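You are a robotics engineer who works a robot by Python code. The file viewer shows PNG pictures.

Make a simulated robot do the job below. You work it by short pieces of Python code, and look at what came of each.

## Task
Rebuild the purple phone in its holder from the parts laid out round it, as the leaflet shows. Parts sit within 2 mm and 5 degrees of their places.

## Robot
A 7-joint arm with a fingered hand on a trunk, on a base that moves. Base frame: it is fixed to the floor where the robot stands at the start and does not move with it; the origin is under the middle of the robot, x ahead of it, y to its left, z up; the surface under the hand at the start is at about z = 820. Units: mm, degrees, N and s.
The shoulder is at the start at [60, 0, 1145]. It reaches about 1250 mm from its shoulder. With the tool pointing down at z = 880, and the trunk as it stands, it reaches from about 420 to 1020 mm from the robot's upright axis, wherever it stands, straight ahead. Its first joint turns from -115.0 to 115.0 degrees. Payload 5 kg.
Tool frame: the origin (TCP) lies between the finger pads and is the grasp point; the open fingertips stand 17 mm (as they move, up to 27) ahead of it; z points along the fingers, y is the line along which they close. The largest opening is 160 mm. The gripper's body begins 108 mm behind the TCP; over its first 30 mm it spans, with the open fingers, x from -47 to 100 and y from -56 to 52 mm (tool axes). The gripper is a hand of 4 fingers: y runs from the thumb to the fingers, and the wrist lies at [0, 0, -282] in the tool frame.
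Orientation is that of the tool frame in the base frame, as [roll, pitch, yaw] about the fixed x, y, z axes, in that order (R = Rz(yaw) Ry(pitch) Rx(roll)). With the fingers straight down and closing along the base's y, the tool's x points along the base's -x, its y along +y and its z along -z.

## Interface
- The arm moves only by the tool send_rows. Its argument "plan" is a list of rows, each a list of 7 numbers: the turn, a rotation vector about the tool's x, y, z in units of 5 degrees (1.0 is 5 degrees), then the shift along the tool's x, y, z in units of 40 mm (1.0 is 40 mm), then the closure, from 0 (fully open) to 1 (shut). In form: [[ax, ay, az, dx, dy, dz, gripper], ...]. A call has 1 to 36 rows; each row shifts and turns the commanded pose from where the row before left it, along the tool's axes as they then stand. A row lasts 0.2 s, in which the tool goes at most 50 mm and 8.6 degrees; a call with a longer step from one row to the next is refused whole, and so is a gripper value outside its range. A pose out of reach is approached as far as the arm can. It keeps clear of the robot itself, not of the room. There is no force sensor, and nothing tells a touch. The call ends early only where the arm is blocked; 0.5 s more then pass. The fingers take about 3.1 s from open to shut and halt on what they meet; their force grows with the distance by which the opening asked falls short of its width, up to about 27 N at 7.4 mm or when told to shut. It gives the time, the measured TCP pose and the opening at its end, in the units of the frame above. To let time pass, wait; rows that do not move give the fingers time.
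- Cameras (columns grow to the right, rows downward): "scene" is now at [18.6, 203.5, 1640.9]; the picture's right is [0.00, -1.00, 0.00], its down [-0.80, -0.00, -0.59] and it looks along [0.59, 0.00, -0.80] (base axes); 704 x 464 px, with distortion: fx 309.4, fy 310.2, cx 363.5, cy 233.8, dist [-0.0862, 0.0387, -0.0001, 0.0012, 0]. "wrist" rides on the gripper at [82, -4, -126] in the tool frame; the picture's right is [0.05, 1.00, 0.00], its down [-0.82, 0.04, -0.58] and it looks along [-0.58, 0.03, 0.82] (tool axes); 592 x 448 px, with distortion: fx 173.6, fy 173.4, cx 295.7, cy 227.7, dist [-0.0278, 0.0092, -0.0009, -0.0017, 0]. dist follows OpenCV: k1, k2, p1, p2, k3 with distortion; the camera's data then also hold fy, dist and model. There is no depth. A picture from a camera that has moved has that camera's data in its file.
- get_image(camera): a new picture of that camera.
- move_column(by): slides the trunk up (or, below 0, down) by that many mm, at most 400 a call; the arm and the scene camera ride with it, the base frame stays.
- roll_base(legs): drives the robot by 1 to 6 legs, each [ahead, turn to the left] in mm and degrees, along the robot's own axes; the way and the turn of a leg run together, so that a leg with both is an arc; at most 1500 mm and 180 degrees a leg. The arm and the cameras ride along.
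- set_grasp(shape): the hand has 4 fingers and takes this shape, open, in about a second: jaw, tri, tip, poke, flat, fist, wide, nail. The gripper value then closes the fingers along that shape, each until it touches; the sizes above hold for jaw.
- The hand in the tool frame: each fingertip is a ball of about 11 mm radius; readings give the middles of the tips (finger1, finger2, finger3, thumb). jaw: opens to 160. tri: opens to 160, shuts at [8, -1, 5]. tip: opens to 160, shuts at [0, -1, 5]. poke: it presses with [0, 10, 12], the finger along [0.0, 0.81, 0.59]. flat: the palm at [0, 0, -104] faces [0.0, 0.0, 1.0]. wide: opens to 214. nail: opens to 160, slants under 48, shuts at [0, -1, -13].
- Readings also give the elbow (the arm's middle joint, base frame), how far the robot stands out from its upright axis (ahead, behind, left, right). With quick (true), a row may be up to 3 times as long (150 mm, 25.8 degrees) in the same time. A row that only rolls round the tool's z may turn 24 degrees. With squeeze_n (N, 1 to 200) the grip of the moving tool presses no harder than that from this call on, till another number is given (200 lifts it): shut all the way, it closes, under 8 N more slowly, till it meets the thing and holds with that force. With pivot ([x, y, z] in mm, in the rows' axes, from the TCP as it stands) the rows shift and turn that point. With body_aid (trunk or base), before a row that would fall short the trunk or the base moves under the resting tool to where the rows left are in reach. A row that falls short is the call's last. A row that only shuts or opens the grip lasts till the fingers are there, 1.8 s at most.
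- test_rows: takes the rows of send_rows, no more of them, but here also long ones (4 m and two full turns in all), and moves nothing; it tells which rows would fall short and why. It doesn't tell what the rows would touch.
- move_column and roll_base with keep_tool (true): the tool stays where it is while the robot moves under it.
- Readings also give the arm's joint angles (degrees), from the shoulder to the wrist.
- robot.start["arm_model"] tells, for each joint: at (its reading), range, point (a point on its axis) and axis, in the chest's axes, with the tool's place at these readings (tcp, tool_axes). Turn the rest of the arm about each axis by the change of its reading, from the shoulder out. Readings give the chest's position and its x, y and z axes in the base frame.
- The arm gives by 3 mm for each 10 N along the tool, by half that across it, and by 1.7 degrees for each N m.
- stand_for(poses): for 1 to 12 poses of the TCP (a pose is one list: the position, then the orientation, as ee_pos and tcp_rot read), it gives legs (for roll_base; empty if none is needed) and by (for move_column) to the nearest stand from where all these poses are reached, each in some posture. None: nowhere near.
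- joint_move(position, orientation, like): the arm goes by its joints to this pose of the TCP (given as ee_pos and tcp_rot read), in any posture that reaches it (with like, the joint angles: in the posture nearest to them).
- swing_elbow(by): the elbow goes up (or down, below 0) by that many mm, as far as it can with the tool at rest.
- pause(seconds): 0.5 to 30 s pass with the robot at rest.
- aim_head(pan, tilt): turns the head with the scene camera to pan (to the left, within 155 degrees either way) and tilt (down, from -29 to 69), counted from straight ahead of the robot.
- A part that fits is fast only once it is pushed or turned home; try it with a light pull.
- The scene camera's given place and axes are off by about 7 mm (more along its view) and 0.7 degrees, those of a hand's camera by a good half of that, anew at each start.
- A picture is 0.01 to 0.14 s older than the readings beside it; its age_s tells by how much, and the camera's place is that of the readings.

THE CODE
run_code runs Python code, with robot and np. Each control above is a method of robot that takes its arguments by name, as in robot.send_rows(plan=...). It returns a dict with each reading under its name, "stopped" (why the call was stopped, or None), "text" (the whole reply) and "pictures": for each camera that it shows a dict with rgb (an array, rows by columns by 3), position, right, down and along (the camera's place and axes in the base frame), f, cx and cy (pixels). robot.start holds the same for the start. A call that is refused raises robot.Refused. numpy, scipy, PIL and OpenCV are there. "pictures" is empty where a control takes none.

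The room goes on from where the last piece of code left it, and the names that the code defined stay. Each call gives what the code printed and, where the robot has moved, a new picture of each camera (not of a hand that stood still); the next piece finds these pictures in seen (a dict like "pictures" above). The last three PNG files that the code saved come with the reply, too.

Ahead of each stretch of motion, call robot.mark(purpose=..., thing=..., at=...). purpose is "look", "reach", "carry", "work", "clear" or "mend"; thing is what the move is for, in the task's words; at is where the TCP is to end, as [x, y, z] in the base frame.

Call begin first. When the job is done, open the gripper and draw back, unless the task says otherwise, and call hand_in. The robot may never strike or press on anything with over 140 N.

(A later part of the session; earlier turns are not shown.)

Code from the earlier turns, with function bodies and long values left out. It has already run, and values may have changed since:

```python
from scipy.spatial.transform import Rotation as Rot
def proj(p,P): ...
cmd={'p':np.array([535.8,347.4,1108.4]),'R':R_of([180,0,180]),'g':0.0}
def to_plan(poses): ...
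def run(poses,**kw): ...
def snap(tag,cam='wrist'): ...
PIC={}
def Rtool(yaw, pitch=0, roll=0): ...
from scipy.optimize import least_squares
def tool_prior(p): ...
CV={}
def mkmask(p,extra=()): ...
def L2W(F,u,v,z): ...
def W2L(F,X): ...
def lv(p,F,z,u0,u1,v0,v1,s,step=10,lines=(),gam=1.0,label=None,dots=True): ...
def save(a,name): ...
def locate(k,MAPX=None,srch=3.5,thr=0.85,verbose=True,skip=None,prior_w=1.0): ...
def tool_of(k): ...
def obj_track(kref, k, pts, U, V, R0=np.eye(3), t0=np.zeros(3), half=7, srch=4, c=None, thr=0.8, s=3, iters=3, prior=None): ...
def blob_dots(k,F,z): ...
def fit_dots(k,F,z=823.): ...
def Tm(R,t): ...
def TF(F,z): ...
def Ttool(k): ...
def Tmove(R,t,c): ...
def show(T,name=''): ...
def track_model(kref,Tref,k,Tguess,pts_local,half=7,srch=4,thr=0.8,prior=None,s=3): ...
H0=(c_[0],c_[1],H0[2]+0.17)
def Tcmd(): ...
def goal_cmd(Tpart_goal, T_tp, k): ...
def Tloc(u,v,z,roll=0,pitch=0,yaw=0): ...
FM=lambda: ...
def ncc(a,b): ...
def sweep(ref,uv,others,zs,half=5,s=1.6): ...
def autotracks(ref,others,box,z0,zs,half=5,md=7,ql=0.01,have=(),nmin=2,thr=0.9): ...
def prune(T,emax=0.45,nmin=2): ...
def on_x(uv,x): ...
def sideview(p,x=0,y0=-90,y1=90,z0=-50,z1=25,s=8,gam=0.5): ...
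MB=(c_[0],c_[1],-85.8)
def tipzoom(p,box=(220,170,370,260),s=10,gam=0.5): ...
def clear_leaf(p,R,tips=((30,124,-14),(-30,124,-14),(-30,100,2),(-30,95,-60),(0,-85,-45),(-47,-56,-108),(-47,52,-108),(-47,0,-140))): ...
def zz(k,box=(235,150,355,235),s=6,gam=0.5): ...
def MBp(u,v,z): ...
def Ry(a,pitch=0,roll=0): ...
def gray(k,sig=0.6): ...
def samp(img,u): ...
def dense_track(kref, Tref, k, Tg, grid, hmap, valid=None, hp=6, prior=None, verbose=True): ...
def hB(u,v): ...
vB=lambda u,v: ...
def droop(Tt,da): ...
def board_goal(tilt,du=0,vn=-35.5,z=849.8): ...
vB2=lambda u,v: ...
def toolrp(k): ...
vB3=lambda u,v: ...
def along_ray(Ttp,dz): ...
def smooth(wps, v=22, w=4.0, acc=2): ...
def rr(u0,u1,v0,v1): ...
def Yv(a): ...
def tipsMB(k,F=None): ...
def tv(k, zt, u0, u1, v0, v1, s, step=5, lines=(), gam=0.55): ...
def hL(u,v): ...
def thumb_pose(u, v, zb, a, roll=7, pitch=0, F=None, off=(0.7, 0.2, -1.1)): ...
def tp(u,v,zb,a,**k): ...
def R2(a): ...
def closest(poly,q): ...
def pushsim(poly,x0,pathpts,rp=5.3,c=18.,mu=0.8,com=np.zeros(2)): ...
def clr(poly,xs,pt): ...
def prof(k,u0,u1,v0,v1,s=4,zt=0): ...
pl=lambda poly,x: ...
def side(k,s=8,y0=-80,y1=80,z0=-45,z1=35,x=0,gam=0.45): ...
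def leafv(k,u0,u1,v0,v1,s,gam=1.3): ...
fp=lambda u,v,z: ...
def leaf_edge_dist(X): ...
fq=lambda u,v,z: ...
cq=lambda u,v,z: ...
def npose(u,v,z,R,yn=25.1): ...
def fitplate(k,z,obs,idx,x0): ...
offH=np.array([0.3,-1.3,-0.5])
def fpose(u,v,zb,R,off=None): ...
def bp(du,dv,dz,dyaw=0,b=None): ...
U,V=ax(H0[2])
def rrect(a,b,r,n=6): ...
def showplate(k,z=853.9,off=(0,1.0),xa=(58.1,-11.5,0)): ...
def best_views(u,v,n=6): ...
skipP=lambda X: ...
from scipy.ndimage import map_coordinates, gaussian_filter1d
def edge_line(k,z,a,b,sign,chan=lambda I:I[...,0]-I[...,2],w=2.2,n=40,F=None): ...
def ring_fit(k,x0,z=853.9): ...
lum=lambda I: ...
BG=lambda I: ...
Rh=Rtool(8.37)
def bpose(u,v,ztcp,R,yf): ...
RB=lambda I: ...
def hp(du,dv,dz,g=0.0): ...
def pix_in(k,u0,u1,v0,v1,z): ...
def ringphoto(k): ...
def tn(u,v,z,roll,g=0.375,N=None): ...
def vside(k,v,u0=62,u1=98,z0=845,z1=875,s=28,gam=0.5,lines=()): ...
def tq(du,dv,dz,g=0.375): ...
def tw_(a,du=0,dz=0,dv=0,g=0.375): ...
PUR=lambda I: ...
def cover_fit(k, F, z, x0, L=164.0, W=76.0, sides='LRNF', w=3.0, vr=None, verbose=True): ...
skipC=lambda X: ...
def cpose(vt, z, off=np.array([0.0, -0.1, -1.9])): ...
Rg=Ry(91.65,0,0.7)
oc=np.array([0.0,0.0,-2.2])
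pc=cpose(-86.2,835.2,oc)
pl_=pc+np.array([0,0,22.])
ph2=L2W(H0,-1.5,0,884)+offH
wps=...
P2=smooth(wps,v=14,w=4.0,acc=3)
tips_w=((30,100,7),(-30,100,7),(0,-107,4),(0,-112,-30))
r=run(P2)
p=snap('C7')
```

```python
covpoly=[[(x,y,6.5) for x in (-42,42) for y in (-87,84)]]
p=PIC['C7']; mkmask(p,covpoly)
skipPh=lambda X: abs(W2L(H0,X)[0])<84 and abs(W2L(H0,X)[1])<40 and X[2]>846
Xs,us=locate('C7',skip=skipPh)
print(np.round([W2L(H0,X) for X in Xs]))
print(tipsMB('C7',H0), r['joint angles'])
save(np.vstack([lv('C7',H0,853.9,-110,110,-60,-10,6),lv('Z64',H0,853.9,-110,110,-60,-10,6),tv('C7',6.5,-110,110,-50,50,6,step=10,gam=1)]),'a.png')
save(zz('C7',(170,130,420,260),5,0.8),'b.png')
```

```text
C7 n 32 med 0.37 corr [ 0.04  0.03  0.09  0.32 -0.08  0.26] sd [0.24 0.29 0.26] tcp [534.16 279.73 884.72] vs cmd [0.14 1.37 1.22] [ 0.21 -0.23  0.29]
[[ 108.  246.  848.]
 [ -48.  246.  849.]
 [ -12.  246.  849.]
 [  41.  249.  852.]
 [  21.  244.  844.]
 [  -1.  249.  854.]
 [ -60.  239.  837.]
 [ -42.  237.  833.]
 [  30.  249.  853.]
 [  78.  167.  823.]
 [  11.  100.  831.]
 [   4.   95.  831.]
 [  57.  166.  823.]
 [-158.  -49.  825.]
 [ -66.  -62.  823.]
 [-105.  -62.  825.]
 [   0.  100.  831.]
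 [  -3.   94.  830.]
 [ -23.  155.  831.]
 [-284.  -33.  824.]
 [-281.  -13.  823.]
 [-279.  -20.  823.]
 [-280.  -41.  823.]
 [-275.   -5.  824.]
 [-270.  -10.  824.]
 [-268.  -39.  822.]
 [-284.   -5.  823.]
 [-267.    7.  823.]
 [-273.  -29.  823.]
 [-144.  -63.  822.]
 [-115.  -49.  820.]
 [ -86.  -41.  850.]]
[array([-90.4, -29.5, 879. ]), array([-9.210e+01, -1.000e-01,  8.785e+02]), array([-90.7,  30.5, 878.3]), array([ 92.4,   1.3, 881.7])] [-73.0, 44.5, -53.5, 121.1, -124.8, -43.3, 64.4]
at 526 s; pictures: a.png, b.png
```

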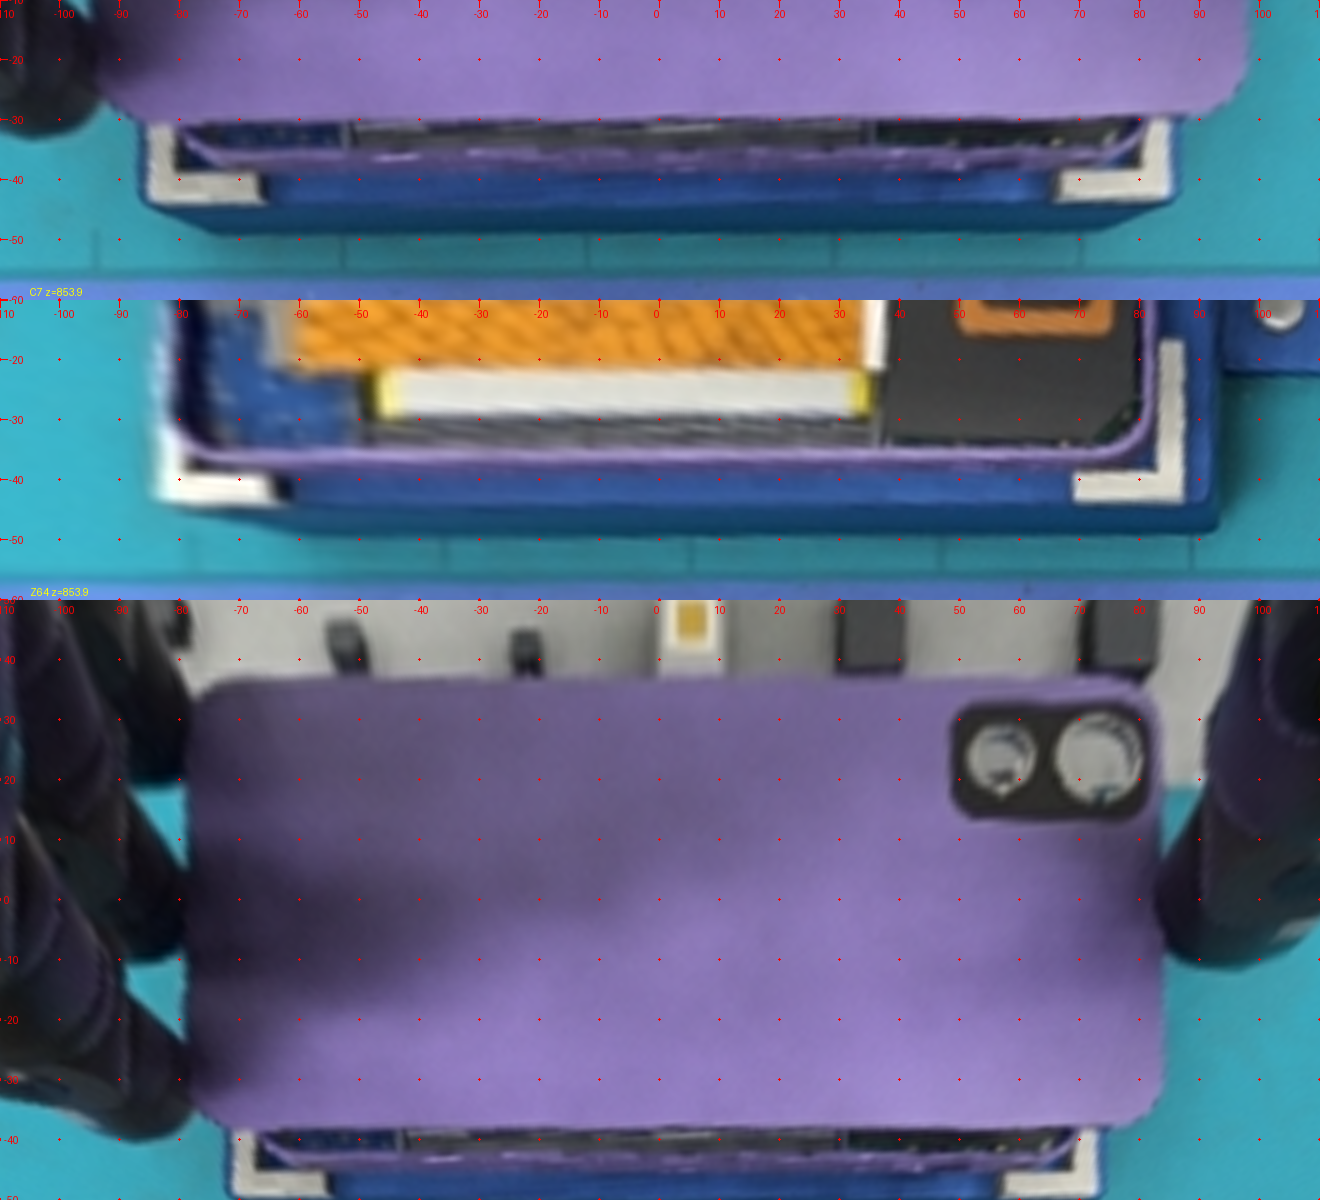

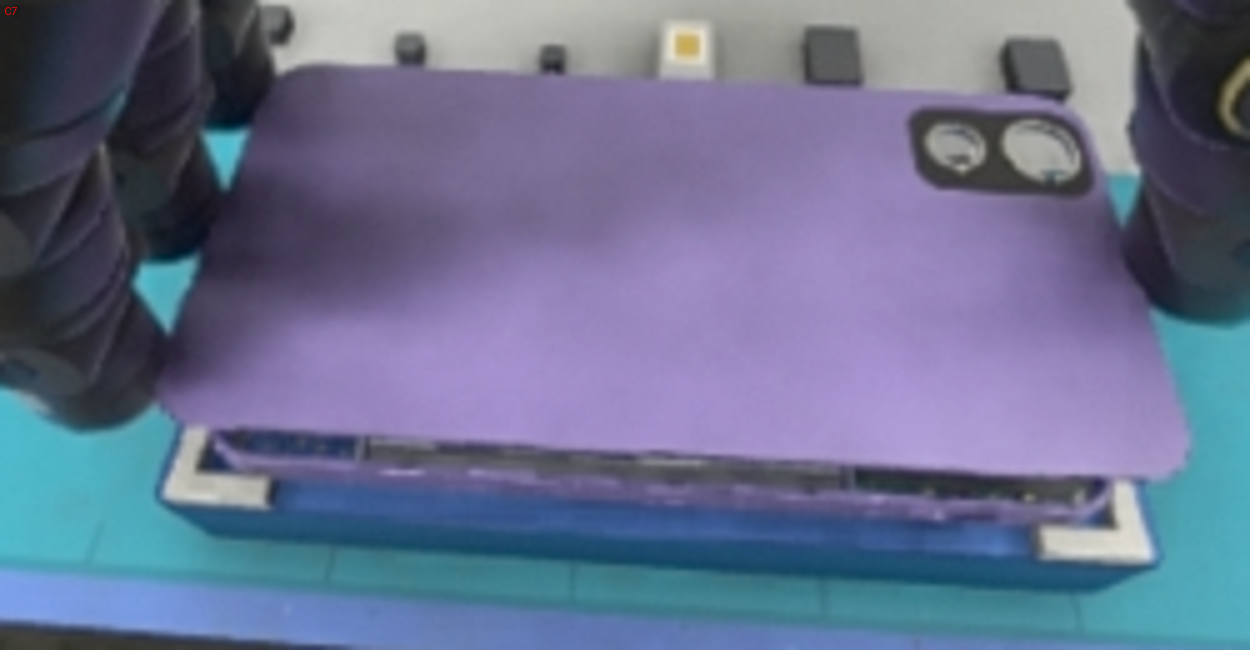

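```python
def edge_pts(k,z,a,b,sign,chan,w=2.5,n=30,F=None):
    F=F or H0; c=CV[k]; I=chan(c['rgb'].astype(float)); a,b=np.array(a,float),np.array(b,float); t=(b-a)/np.linalg.norm(b-a); nn=np.array([-t[1],t[0]])
    s=np.arange(-w,w+.01,0.1); P=[]
    for f in np.linspace(0,1,n):
        q=a+(b-a)*f; X=np.array([L2W(F,*(q+nn*x),z) for x in s]); uv=proj(c,X)
        pr=map_coordinates(I,[uv[:,1],uv[:,0]],order=3); g=np.clip(sign*np.gradient(pr),0,None)**2
        P.append(L2W(F,*(q+nn*(g@s/g.sum())),z))
    return np.array(P)
def cover_pose(k,u0,v0,z0,L=163.6,W=75.5,chan=lum,segs=None,fixz=None,fixtilt=False):
    c=CV[k]; C=c['position']; obs=[]
    segs=segs or [('N',(-68,-W/2),(68,-W/2)),('F',(45,W/2),(-65,W/2)),('R',(L/2,-26),(L/2,-8)),('R',(L/2,8),(L/2,14)),('L',(-L/2,-8),(-L/2,-20)),('L',(-L/2,20),(-L/2,12))]
    for s,a,b in segs:
        X=edge_pts(k,z0,np.array(a)+(u0,v0),np.array(b)+(u0,v0),1,chan,n=max(6,int(np.hypot(*(np.array(a)-b))/2)))
        for x in X: obs.append((s,(x-C)/np.linalg.norm(x-C)))
    B=np.c_[U,V,[0,0,1.]]
    def res(x):
        R=B@Rot.from_euler('zyx',[x[3],x[4],x[5]],degrees=True).as_matrix(); o=L2W(H0,x[0],x[1],x[2]); out=[]
        for s,d in obs:
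            t=(o-C)@R[:,2]/(d@R[:,2]); q=R.T@(C+t*d-o)
            out.append({'N':q[1]+W/2,'F':q[1]-W/2,'R':q[0]-L/2,'L':q[0]+L/2}[s]/0.2)
        if fixz is not None: out.append((x[2]-fixz)/0.01)
        if fixtilt: out+= [x[4]/0.01,x[5]/0.01]
        return np.array(out)
    s=least_squares(res,[u0,v0,z0,0,0,0],loss='soft_l1'); sd=np.sqrt(np.diag(np.linalg.inv(s.jac.T@s.jac)))
    rs=res(s.x)[:len(obs)]*0.2
    print(k,'u,v,z,yaw,ry,rx',np.round(s.x,2),'sd',np.round(sd,2),{n:round(float(np.mean([r_ for r_,o in zip(rs,obs) if o[0]==n])),2) for n in set(o[0] for o in obs)})
    return s.x
t,R=tool_of('C7'); print('tcp',W2L(H0,t))
for ch in (PUR,):
    for L,W in ((164.3,76.1),(163.2,75.2)): cover_pose('C7',1.3,0,878,L,W,ch)
# brackets and rim
for k in ('C7','Z64'):
    print(k,'bracket outer L/R, near', [np.round(edge_line(k,850.4,a,b,1,lum,2.5,12)[0],2) for a,b in (((-87,-33),(-87,-41)),((87,-41),(87,-33)),((-84,-42),(-72,-42)),((72,-42),(84,-42)))])
save(np.vstack([np.hstack([lv(k,H0,z,-95,-55,-50,-25,16,step=5),lv(k,H0,z,55,95,-50,-25,16,step=5)]) for k,z in (('C7',853.9),('C7',850.4))]),'a.png')
```

```text
tcp [-1.50375781e+00  4.40635514e-01  8.84716529e+02]
C7 u,v,z,yaw,ry,rx [ 7.2000e-01  5.8000e-01  8.7724e+02  2.2000e-01 -5.0000e-02  1.1000e-01] sd [0.12 0.05 0.08 0.07 0.13 0.08] {'N': -0.01, 'L': 0.01, 'R': -0.11, 'F': 0.02}
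C7 u,v,z,yaw,ry,rx [ 7.7000e-01 -5.0000e-02  8.7811e+02  2.3000e-01 -1.0000e-02  4.9000e-01] sd [0.13 0.05 0.08 0.08 0.14 0.08] {'N': -0.01, 'L': -0.0, 'R': -0.2, 'F': 0.02}
C7 bracket outer L/R, near [array([-87.08, -37.  ]), array([ 87., -37.]), array([-78.  , -43.12]), array([ 78.  , -42.46])]
Z64 bracket outer L/R, near [array([-87.23, -37.  ]), array([ 86.91, -37.  ]), array([-78. , -43.1]), array([ 78.  , -42.71])]
at 526 s; pictures: a.png
```

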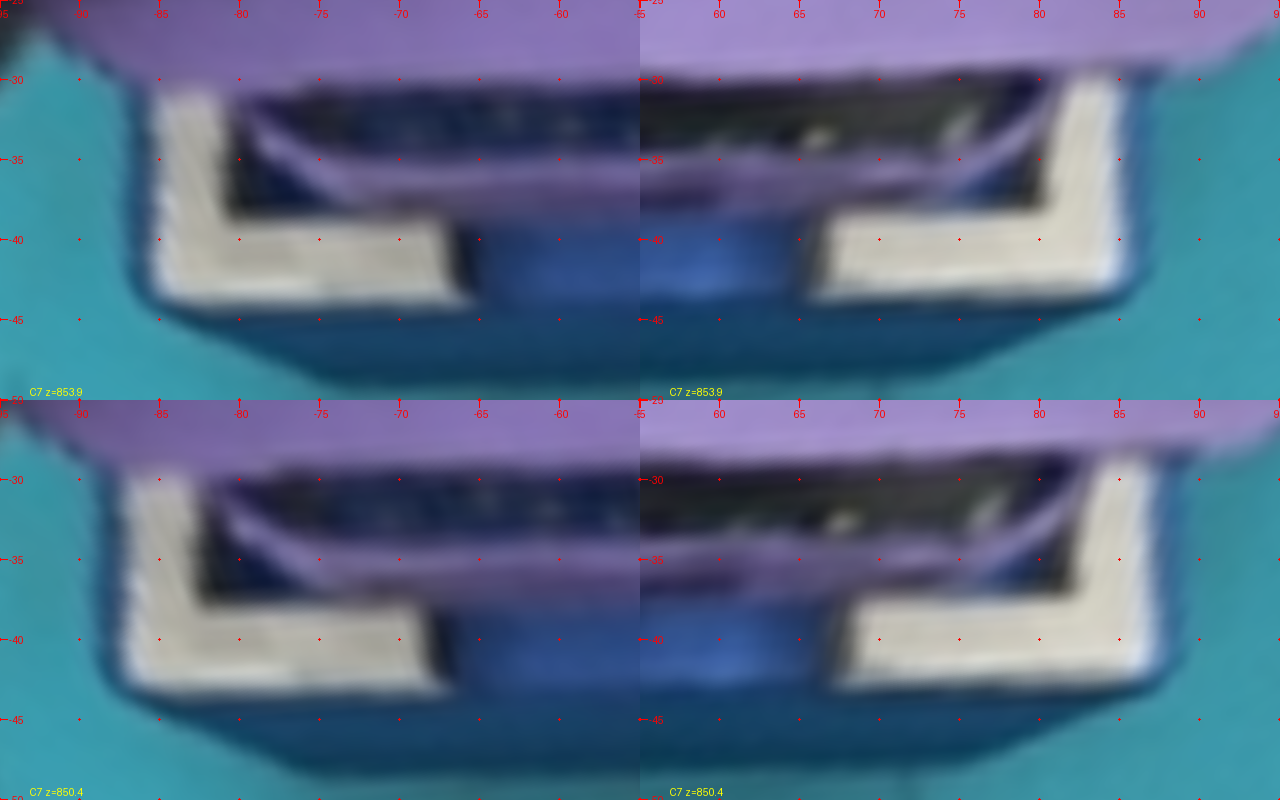

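```python
Rp=Rtool(8.37,0,1.3)
pd=cmd['p']+(-0.5)*U+0.4*V+np.array([0,0,-19.0])
robot.mark(purpose='carry',thing='back cover',at=[float(x) for x in pd])
r=run(smooth([(pd,Rp,0.32)],v=4.5,acc=3))
p=snap('C8'); mkmask(p,covpoly); locate('C8',skip=skipPh); print(tipsMB('C8',H0))
for L,W in ((164.3,76.1),(163.2,75.2)): cover_pose('C8',0.2,0.5,858.7,L,W,PUR,segs=[('N',(-68,-W/2),(68,-W/2)),('F',(45,W/2),(-65,W/2)),('R',(L/2,-26),(L/2,-8)),('R',(L/2,8),(L/2,14)),('L',(-L/2,-8),(-L/2,-20)),('L',(-L/2,20),(-L/2,12))])
save(zz('C8',(170,130,420,260),5,0.8),'b.png')
save(np.vstack([np.hstack([lv(k,H0,z,-95,-55,-50,-25,16,step=5),lv(k,H0,z,55,95,-50,-25,16,step=5)]) for k,z in (('C8',858.7),('C8',850.4))]),'a.png')
```

```text
t 528.0 pos [533.8, 280.8, 865.8] rot [178.8, -0.1, -171.5] err [-0.5  1.9  1.3] [-0.1  0.1  0.1] open 158.4 stopped None
C8 n 32 med 0.46 corr [ 0.01  0.02  0.03  0.46 -0.05 -0.23] sd [0.22 0.22 0.22] tcp [534.25 280.75 866.11] vs cmd [-0.1   1.83  1.61] [-0.16  0.12  0.21]
[array([-91.5, -29.2, 862.2]), array([-9.320e+01,  2.000e-01,  8.615e+02]), array([-91.7,  30.8, 861. ]), array([ 91.3,   1.4, 861.5])]
C8 u,v,z,yaw,ry,rx [-4.0000e-02  2.4000e-01  8.5874e+02 -9.0000e-02  8.6000e-01 -2.0000e-01] sd [0.14 0.06 0.1  0.09 0.14 0.1 ] {'N': 0.02, 'L': 0.11, 'R': 0.13, 'F': -0.01}
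C8 u,v,z,yaw,ry,rx [-2.0000e-02 -3.0000e-02  8.5932e+02 -8.0000e-02  8.9000e-01 -2.0000e-02] sd [0.13 0.05 0.09 0.09 0.14 0.09] {'N': -0.01, 'L': 0.18, 'R': 0.01, 'F': -0.01}
at 528 s; pictures: scene, wrist, b.png, a.png
```

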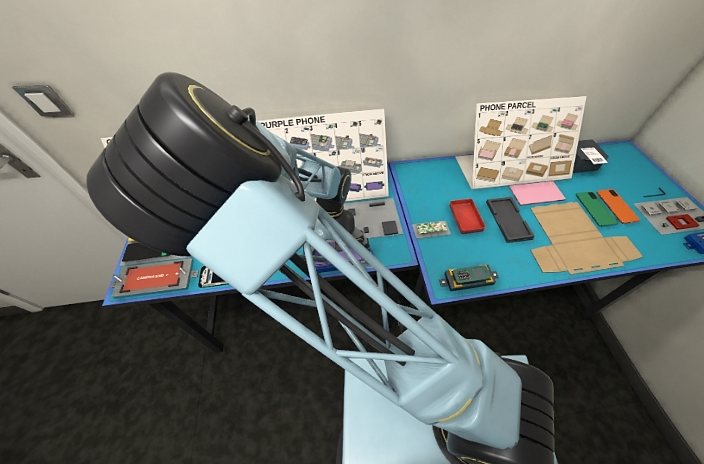

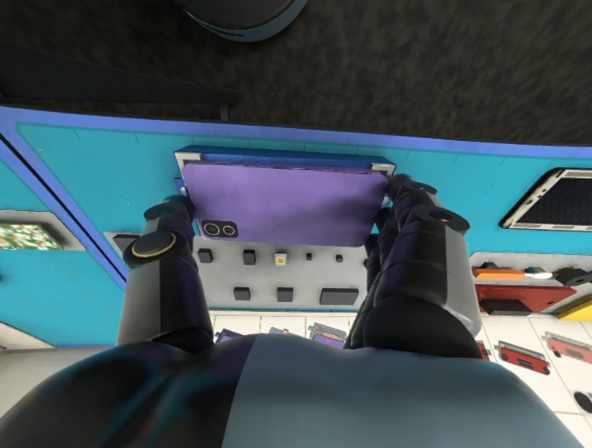

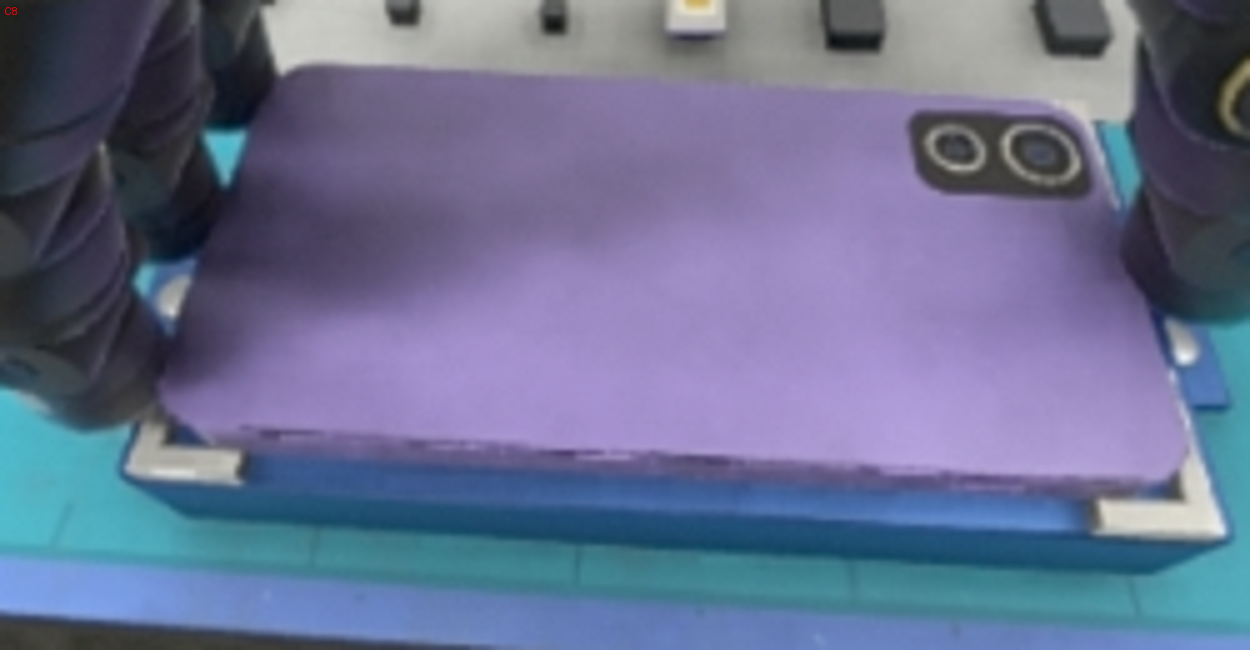

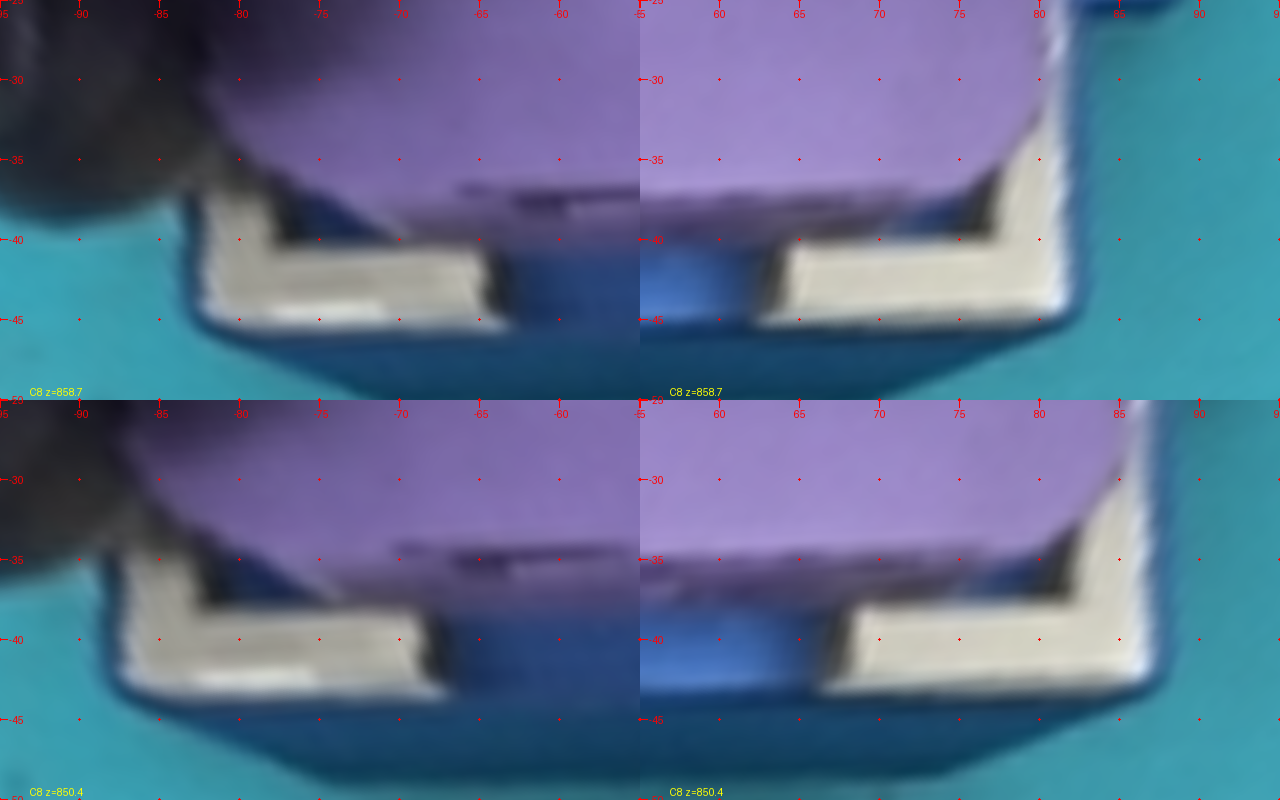

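```python
Rp2=Rtool(8.6,0,1.75)
pd2=cmd['p']+0.35*V+0.1*U+np.array([0,0,-2.0])
r=run(smooth([(pd2,Rp2,0.32)],v=1.2,acc=1)+[(pd2,Rp2,0.32)],squeeze_n=3)
p=snap('C9'); mkmask(p,covpoly); locate('C9',skip=skipPh); print(tipsMB('C9',H0))
for L,W in ((164.3,76.1),(163.2,75.2)): cover_pose('C9',0.2,0.5,857,L,W,PUR)
save(zz('C9',(170,130,420,260),5,0.8),'b.png')
```

```text
t 529.2 pos [533.5, 279.4, 864.0] rot [178.5, 0.1, -171.5] err [-1.2  0.5  1.5] [-0.2 -0.1 -0.1] open 159.8 stopped None
C9 n 30 med 0.43 corr [ 0.04 -0.03  0.04  1.01  0.66 -0.46] sd [0.26 0.19 0.22] tcp [534.46 280.35 863.81] vs cmd [-0.25  1.48  1.31] [-0.16 -0.12 -0.03]
[array([-91.6, -29. , 859.5]), array([-9.30e+01,  1.00e-01,  8.59e+02]), array([-91.3,  31. , 859.5]), array([ 93.2,   1.1, 858.1])]
C9 u,v,z,yaw,ry,rx [-1.1000e-01  4.0000e-02  8.5765e+02  1.6000e-01  6.9000e-01  1.4000e-01] sd [0.14 0.06 0.11 0.09 0.14 0.1 ] {'N': 0.05, 'L': 0.1, 'R': -0.06, 'F': 0.01}
C9 u,v,z,yaw,ry,rx [-7.0000e-02 -2.1000e-01  8.5812e+02  1.0000e-01  6.0000e-01  4.6000e-01] sd [0.13 0.06 0.1  0.09 0.14 0.1 ] {'N': 0.04, 'L': 0.1, 'R': -0.06, 'F': 0.01}
at 529 s; pictures: scene, wrist, b.png
```

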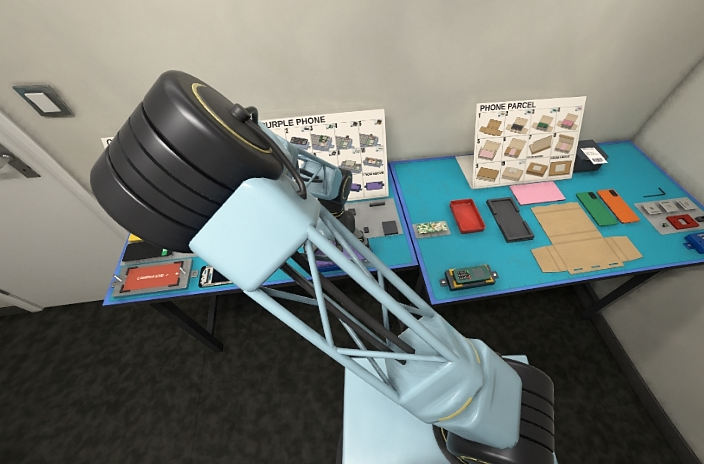

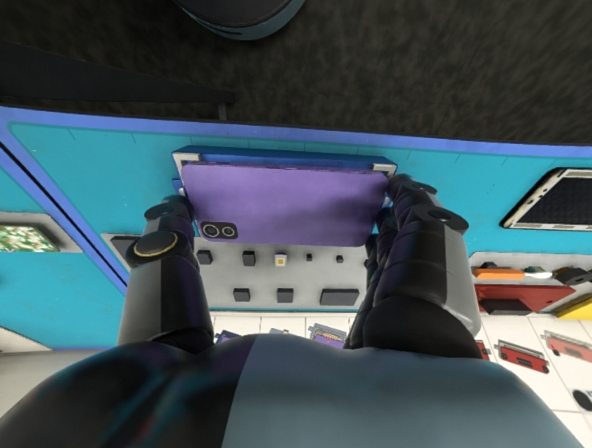

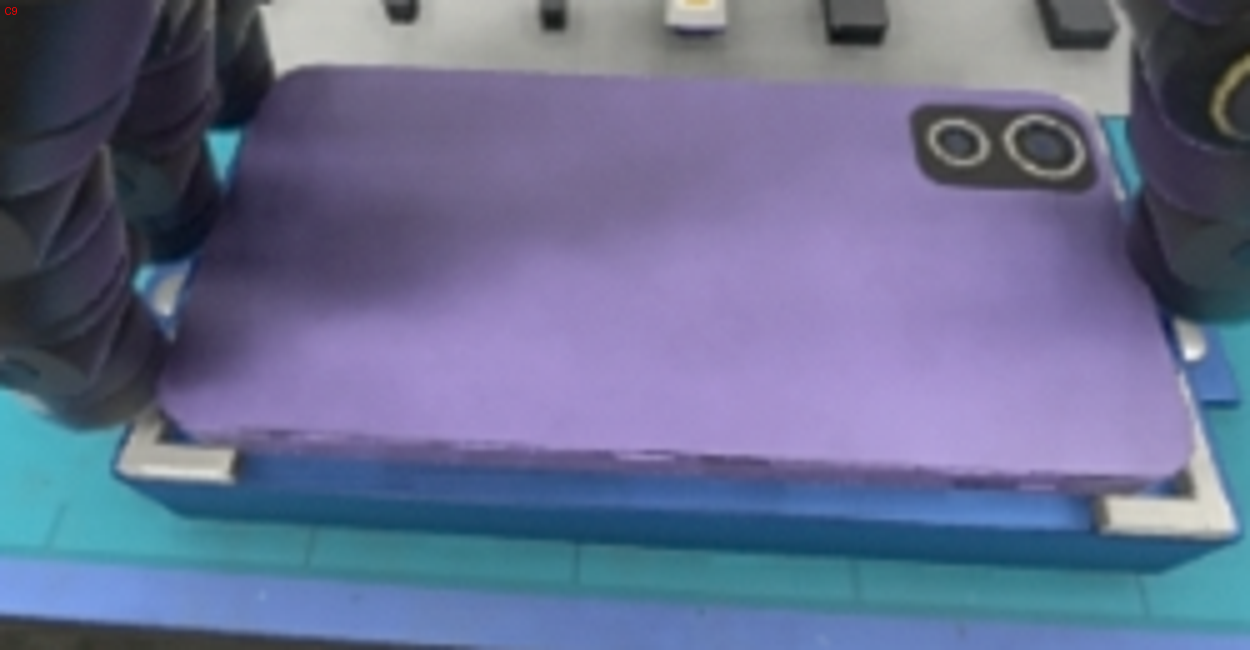

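```python
r=run([(pd2,Rp2,g) for g in (0.27,0.255,0.245,0.235,0.225,0.215,0.205,0.2)])
p=snap('C10'); mkmask(p,covpoly); locate('C10',skip=skipPh); print(tipsMB('C10',H0))
for L,W in ((164.3,76.1),(163.2,75.2)): cover_pose('C10',0.0,0.3,856.5,L,W,PUR)
save(zz('C10',(170,130,420,260),5,0.8),'b.png')
save(np.vstack([np.hstack([lv(k,H0,z,-95,-55,-50,-25,16,step=5),lv(k,H0,z,55,95,-50,-25,16,step=5)]) for k,z in (('C10',856),('C10',850.4))]),'a.png')
```

```text
t 531.8 pos [534.3, 280.3, 862.7] rot [178.1, 0.1, -171.4] err [-0.4  1.4  0.2] [ 0.2 -0.1  0. ] open 167.1 stopped None
C10 n 31 med 0.49 corr [-0.11 -0.   -0.01  0.47  0.28 -0.06] sd [0.21 0.17 0.19] tcp [534.48 280.86 862.87] vs cmd [-0.23  1.99  0.37] [ 0.04 -0.05  0.01]
[array([-98.7, -30.1, 862.4]), array([-98.7,   0.9, 861.6]), array([-99.3,  30.3, 862.4]), array([ 95.9,   1.2, 858.8])]
C10 u,v,z,yaw,ry,rx [-7.0000e-01 -2.8000e-01  8.5771e+02  1.8000e-01 -3.0000e-01 -8.0000e-02] sd [0.14 0.06 0.11 0.09 0.14 0.1 ] {'N': 0.05, 'L': 0.1, 'R': 0.12, 'F': -0.02}
C10 u,v,z,yaw,ry,rx [-6.1000e-01 -5.1000e-01  8.5817e+02  1.1000e-01 -3.4000e-01  1.9000e-01] sd [0.14 0.06 0.11 0.09 0.14 0.1 ] {'N': 0.05, 'L': 0.03, 'R': 0.1, 'F': -0.02}
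at 532 s; pictures: scene, wrist, b.png, a.png
```

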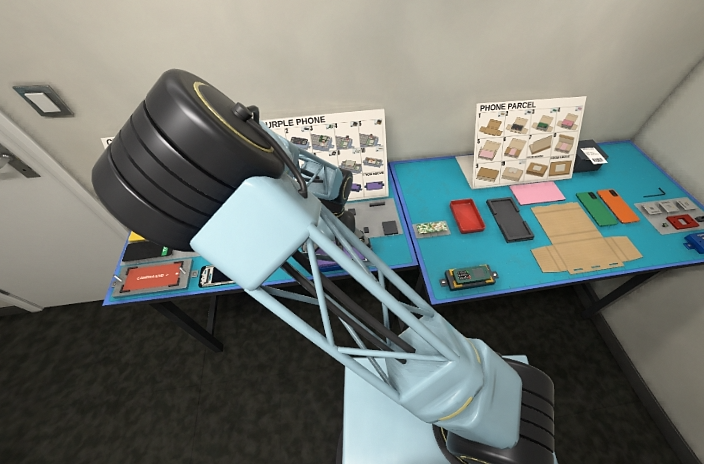

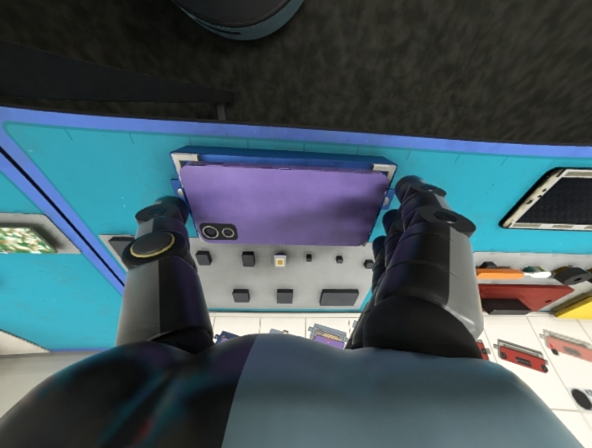

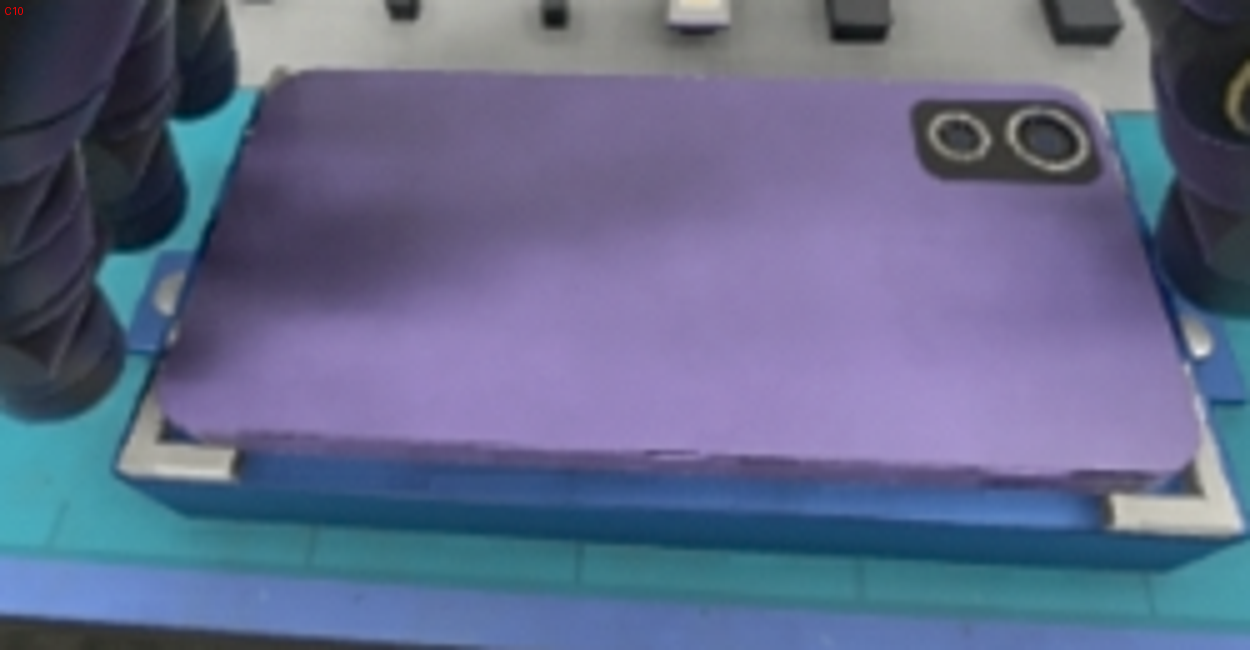

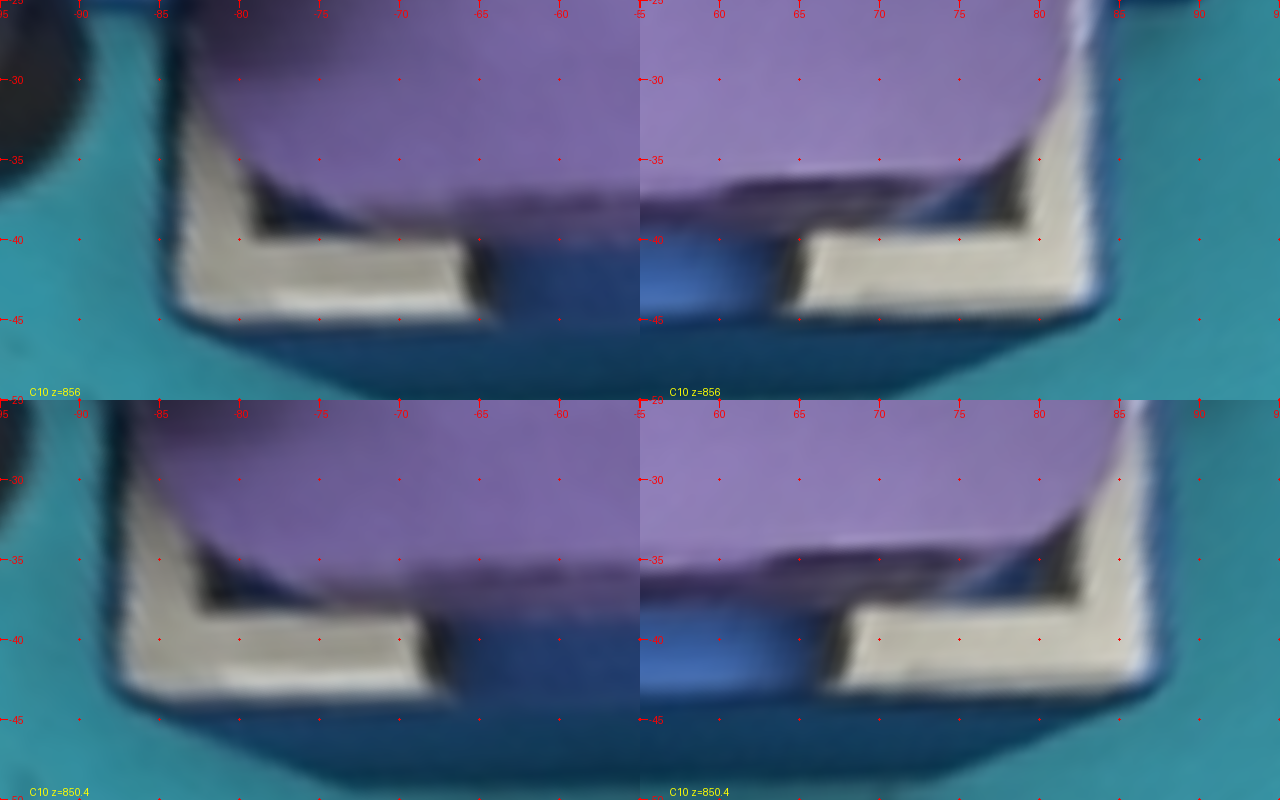

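```python
def avgsnap(tag,n=6):
    p=snap(tag); a=p['rgb'].astype(float)
    for i in range(n-1): a+=robot.get_image(camera='wrist')['pictures']['wrist']['rgb']
    p['rgb']=(a/n).round().astype(np.uint8); return p
p=avgsnap('C10'); mkmask(p,covpoly); locate('C10',skip=skipPh)
row=[lv(k,H0,z,42,86,10,42,14,step=4,gam=0.6) for k,z in (('C10',858),('C9',857),('C7',877.7),('Z62',855.5))]
save(np.vstack([np.hstack(row[:2]),np.hstack(row[2:])]),'a.png')
save(np.vstack([vside('C10',-37.0,-90,0,842,864,15,gam=0.7),vside('C10',-37.0,0,90,842,864,15,gam=0.7),vside('Z64',-37.0,0,90,842,864,15,gam=0.7)]),'b.png')
```

```text
C10 n 30 med 0.44 corr [-0.1   0.01  0.    0.56  0.14 -0.07] sd [0.21 0.17 0.19] tcp [534.53 280.75 862.85] vs cmd [-0.18  1.89  0.35] [ 0.05 -0.04  0.02]
at 532 s; pictures: a.png, b.png
```

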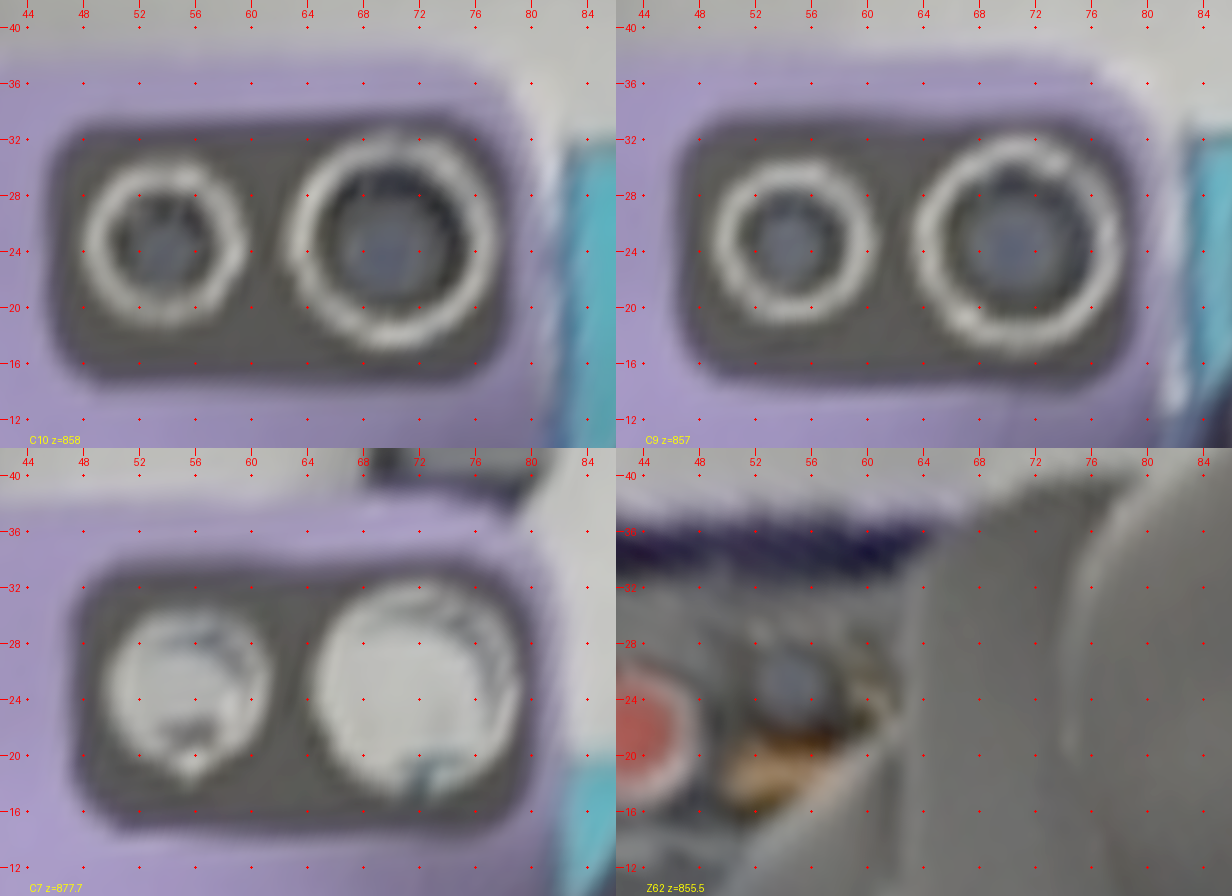

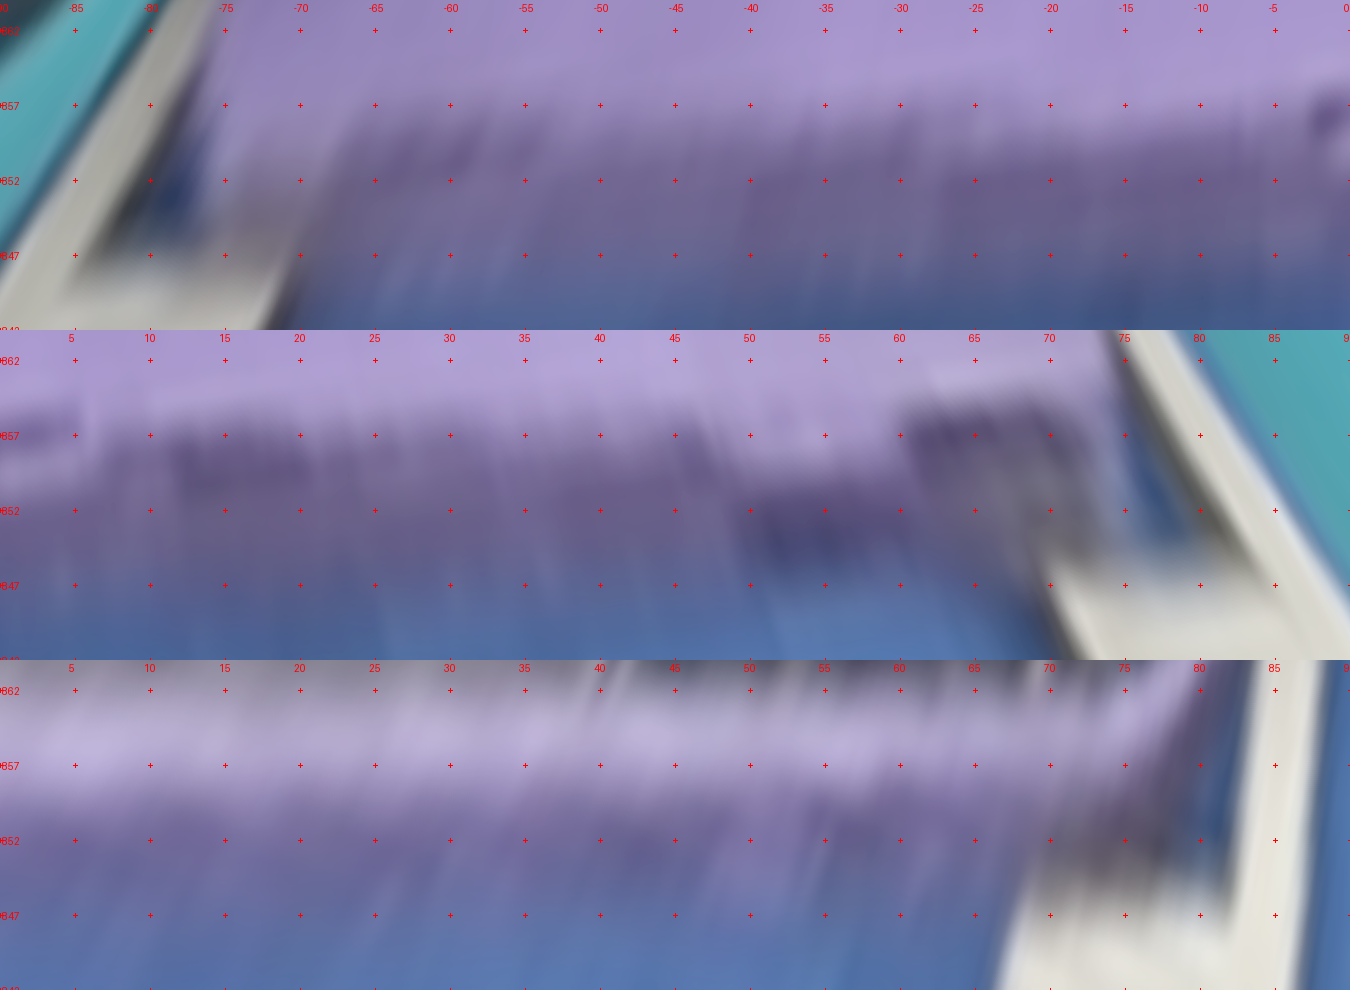

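```python
Rq=Rtool(8.37,0,0.9)
base=L2W(H0,-1.0,-0.5,0)+np.array([0.2,-1.6,0])
pz=lambda z:np.r_[base[:2],z-1.2]
robot.mark(purpose='reach',thing='back cover',at=[float(x) for x in pz(879)])
wps=[(pz(876),Rtool(8.5,0,1.4),0.2),(pz(886),Rq,0.25),(pz(886.5),Rq,0.40),(pz(882),Rq,0.46)]
r=run(smooth(wps,v=7)+[(pz(882),Rq,0.46)],squeeze_n=20)
print(r['fingertips'])
def covmask(p,zc=856):
    # cover outline in the tool frame, from the prior pose
    t,R=tool_prior(p); return mkmask(p,[[R.T@(L2W(H0,u,v,zc)-t) for u in (-84,84) for v in (-38,40)]])
p=snap('C11'); covmask(p); locate('C11',skip=skipPh); print(tipsMB('C11',H0))
def segs2(L,W): return [('N',(-68,-W/2),(68,-W/2)),('F',(40,W/2),(-40,W/2)),('R',(L/2,-27),(L/2,-14)),('L',(-L/2,-22),(-L/2,-27))]
save(zz('C11',(170,130,420,260),5,0.8),'b.png')
```

```text
t 535.8 pos [532.0, 278.5, 881.0] rot [179.2, 0.0, -171.5] err [-1.5  1.   0.2] [-0.1 -0.   0.1] open 116.1 stopped None
[[29.6, 67.1, 5.3], [0.3, 68.2, 6.3], [-29.9, 68.3, 6.1], [0.0, -71.2, 4.5]]
C11 n 37 med 0.34 corr [ 0.14 -0.04  0.14  1.49 -0.04 -0.63] sd [0.23 0.2  0.23] tcp [533.28 278.5  881.42] vs cmd [-0.22  1.01  0.62] [ 0.06 -0.03  0.29]
[array([-67.4, -30.5, 877.2]), array([-68.7,  -1.3, 876.3]), array([-69. ,  28.9, 876.5]), array([ 7.070e+01, -2.000e-01,  8.757e+02])]
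at 536 s; pictures: scene, wrist, b.png
```

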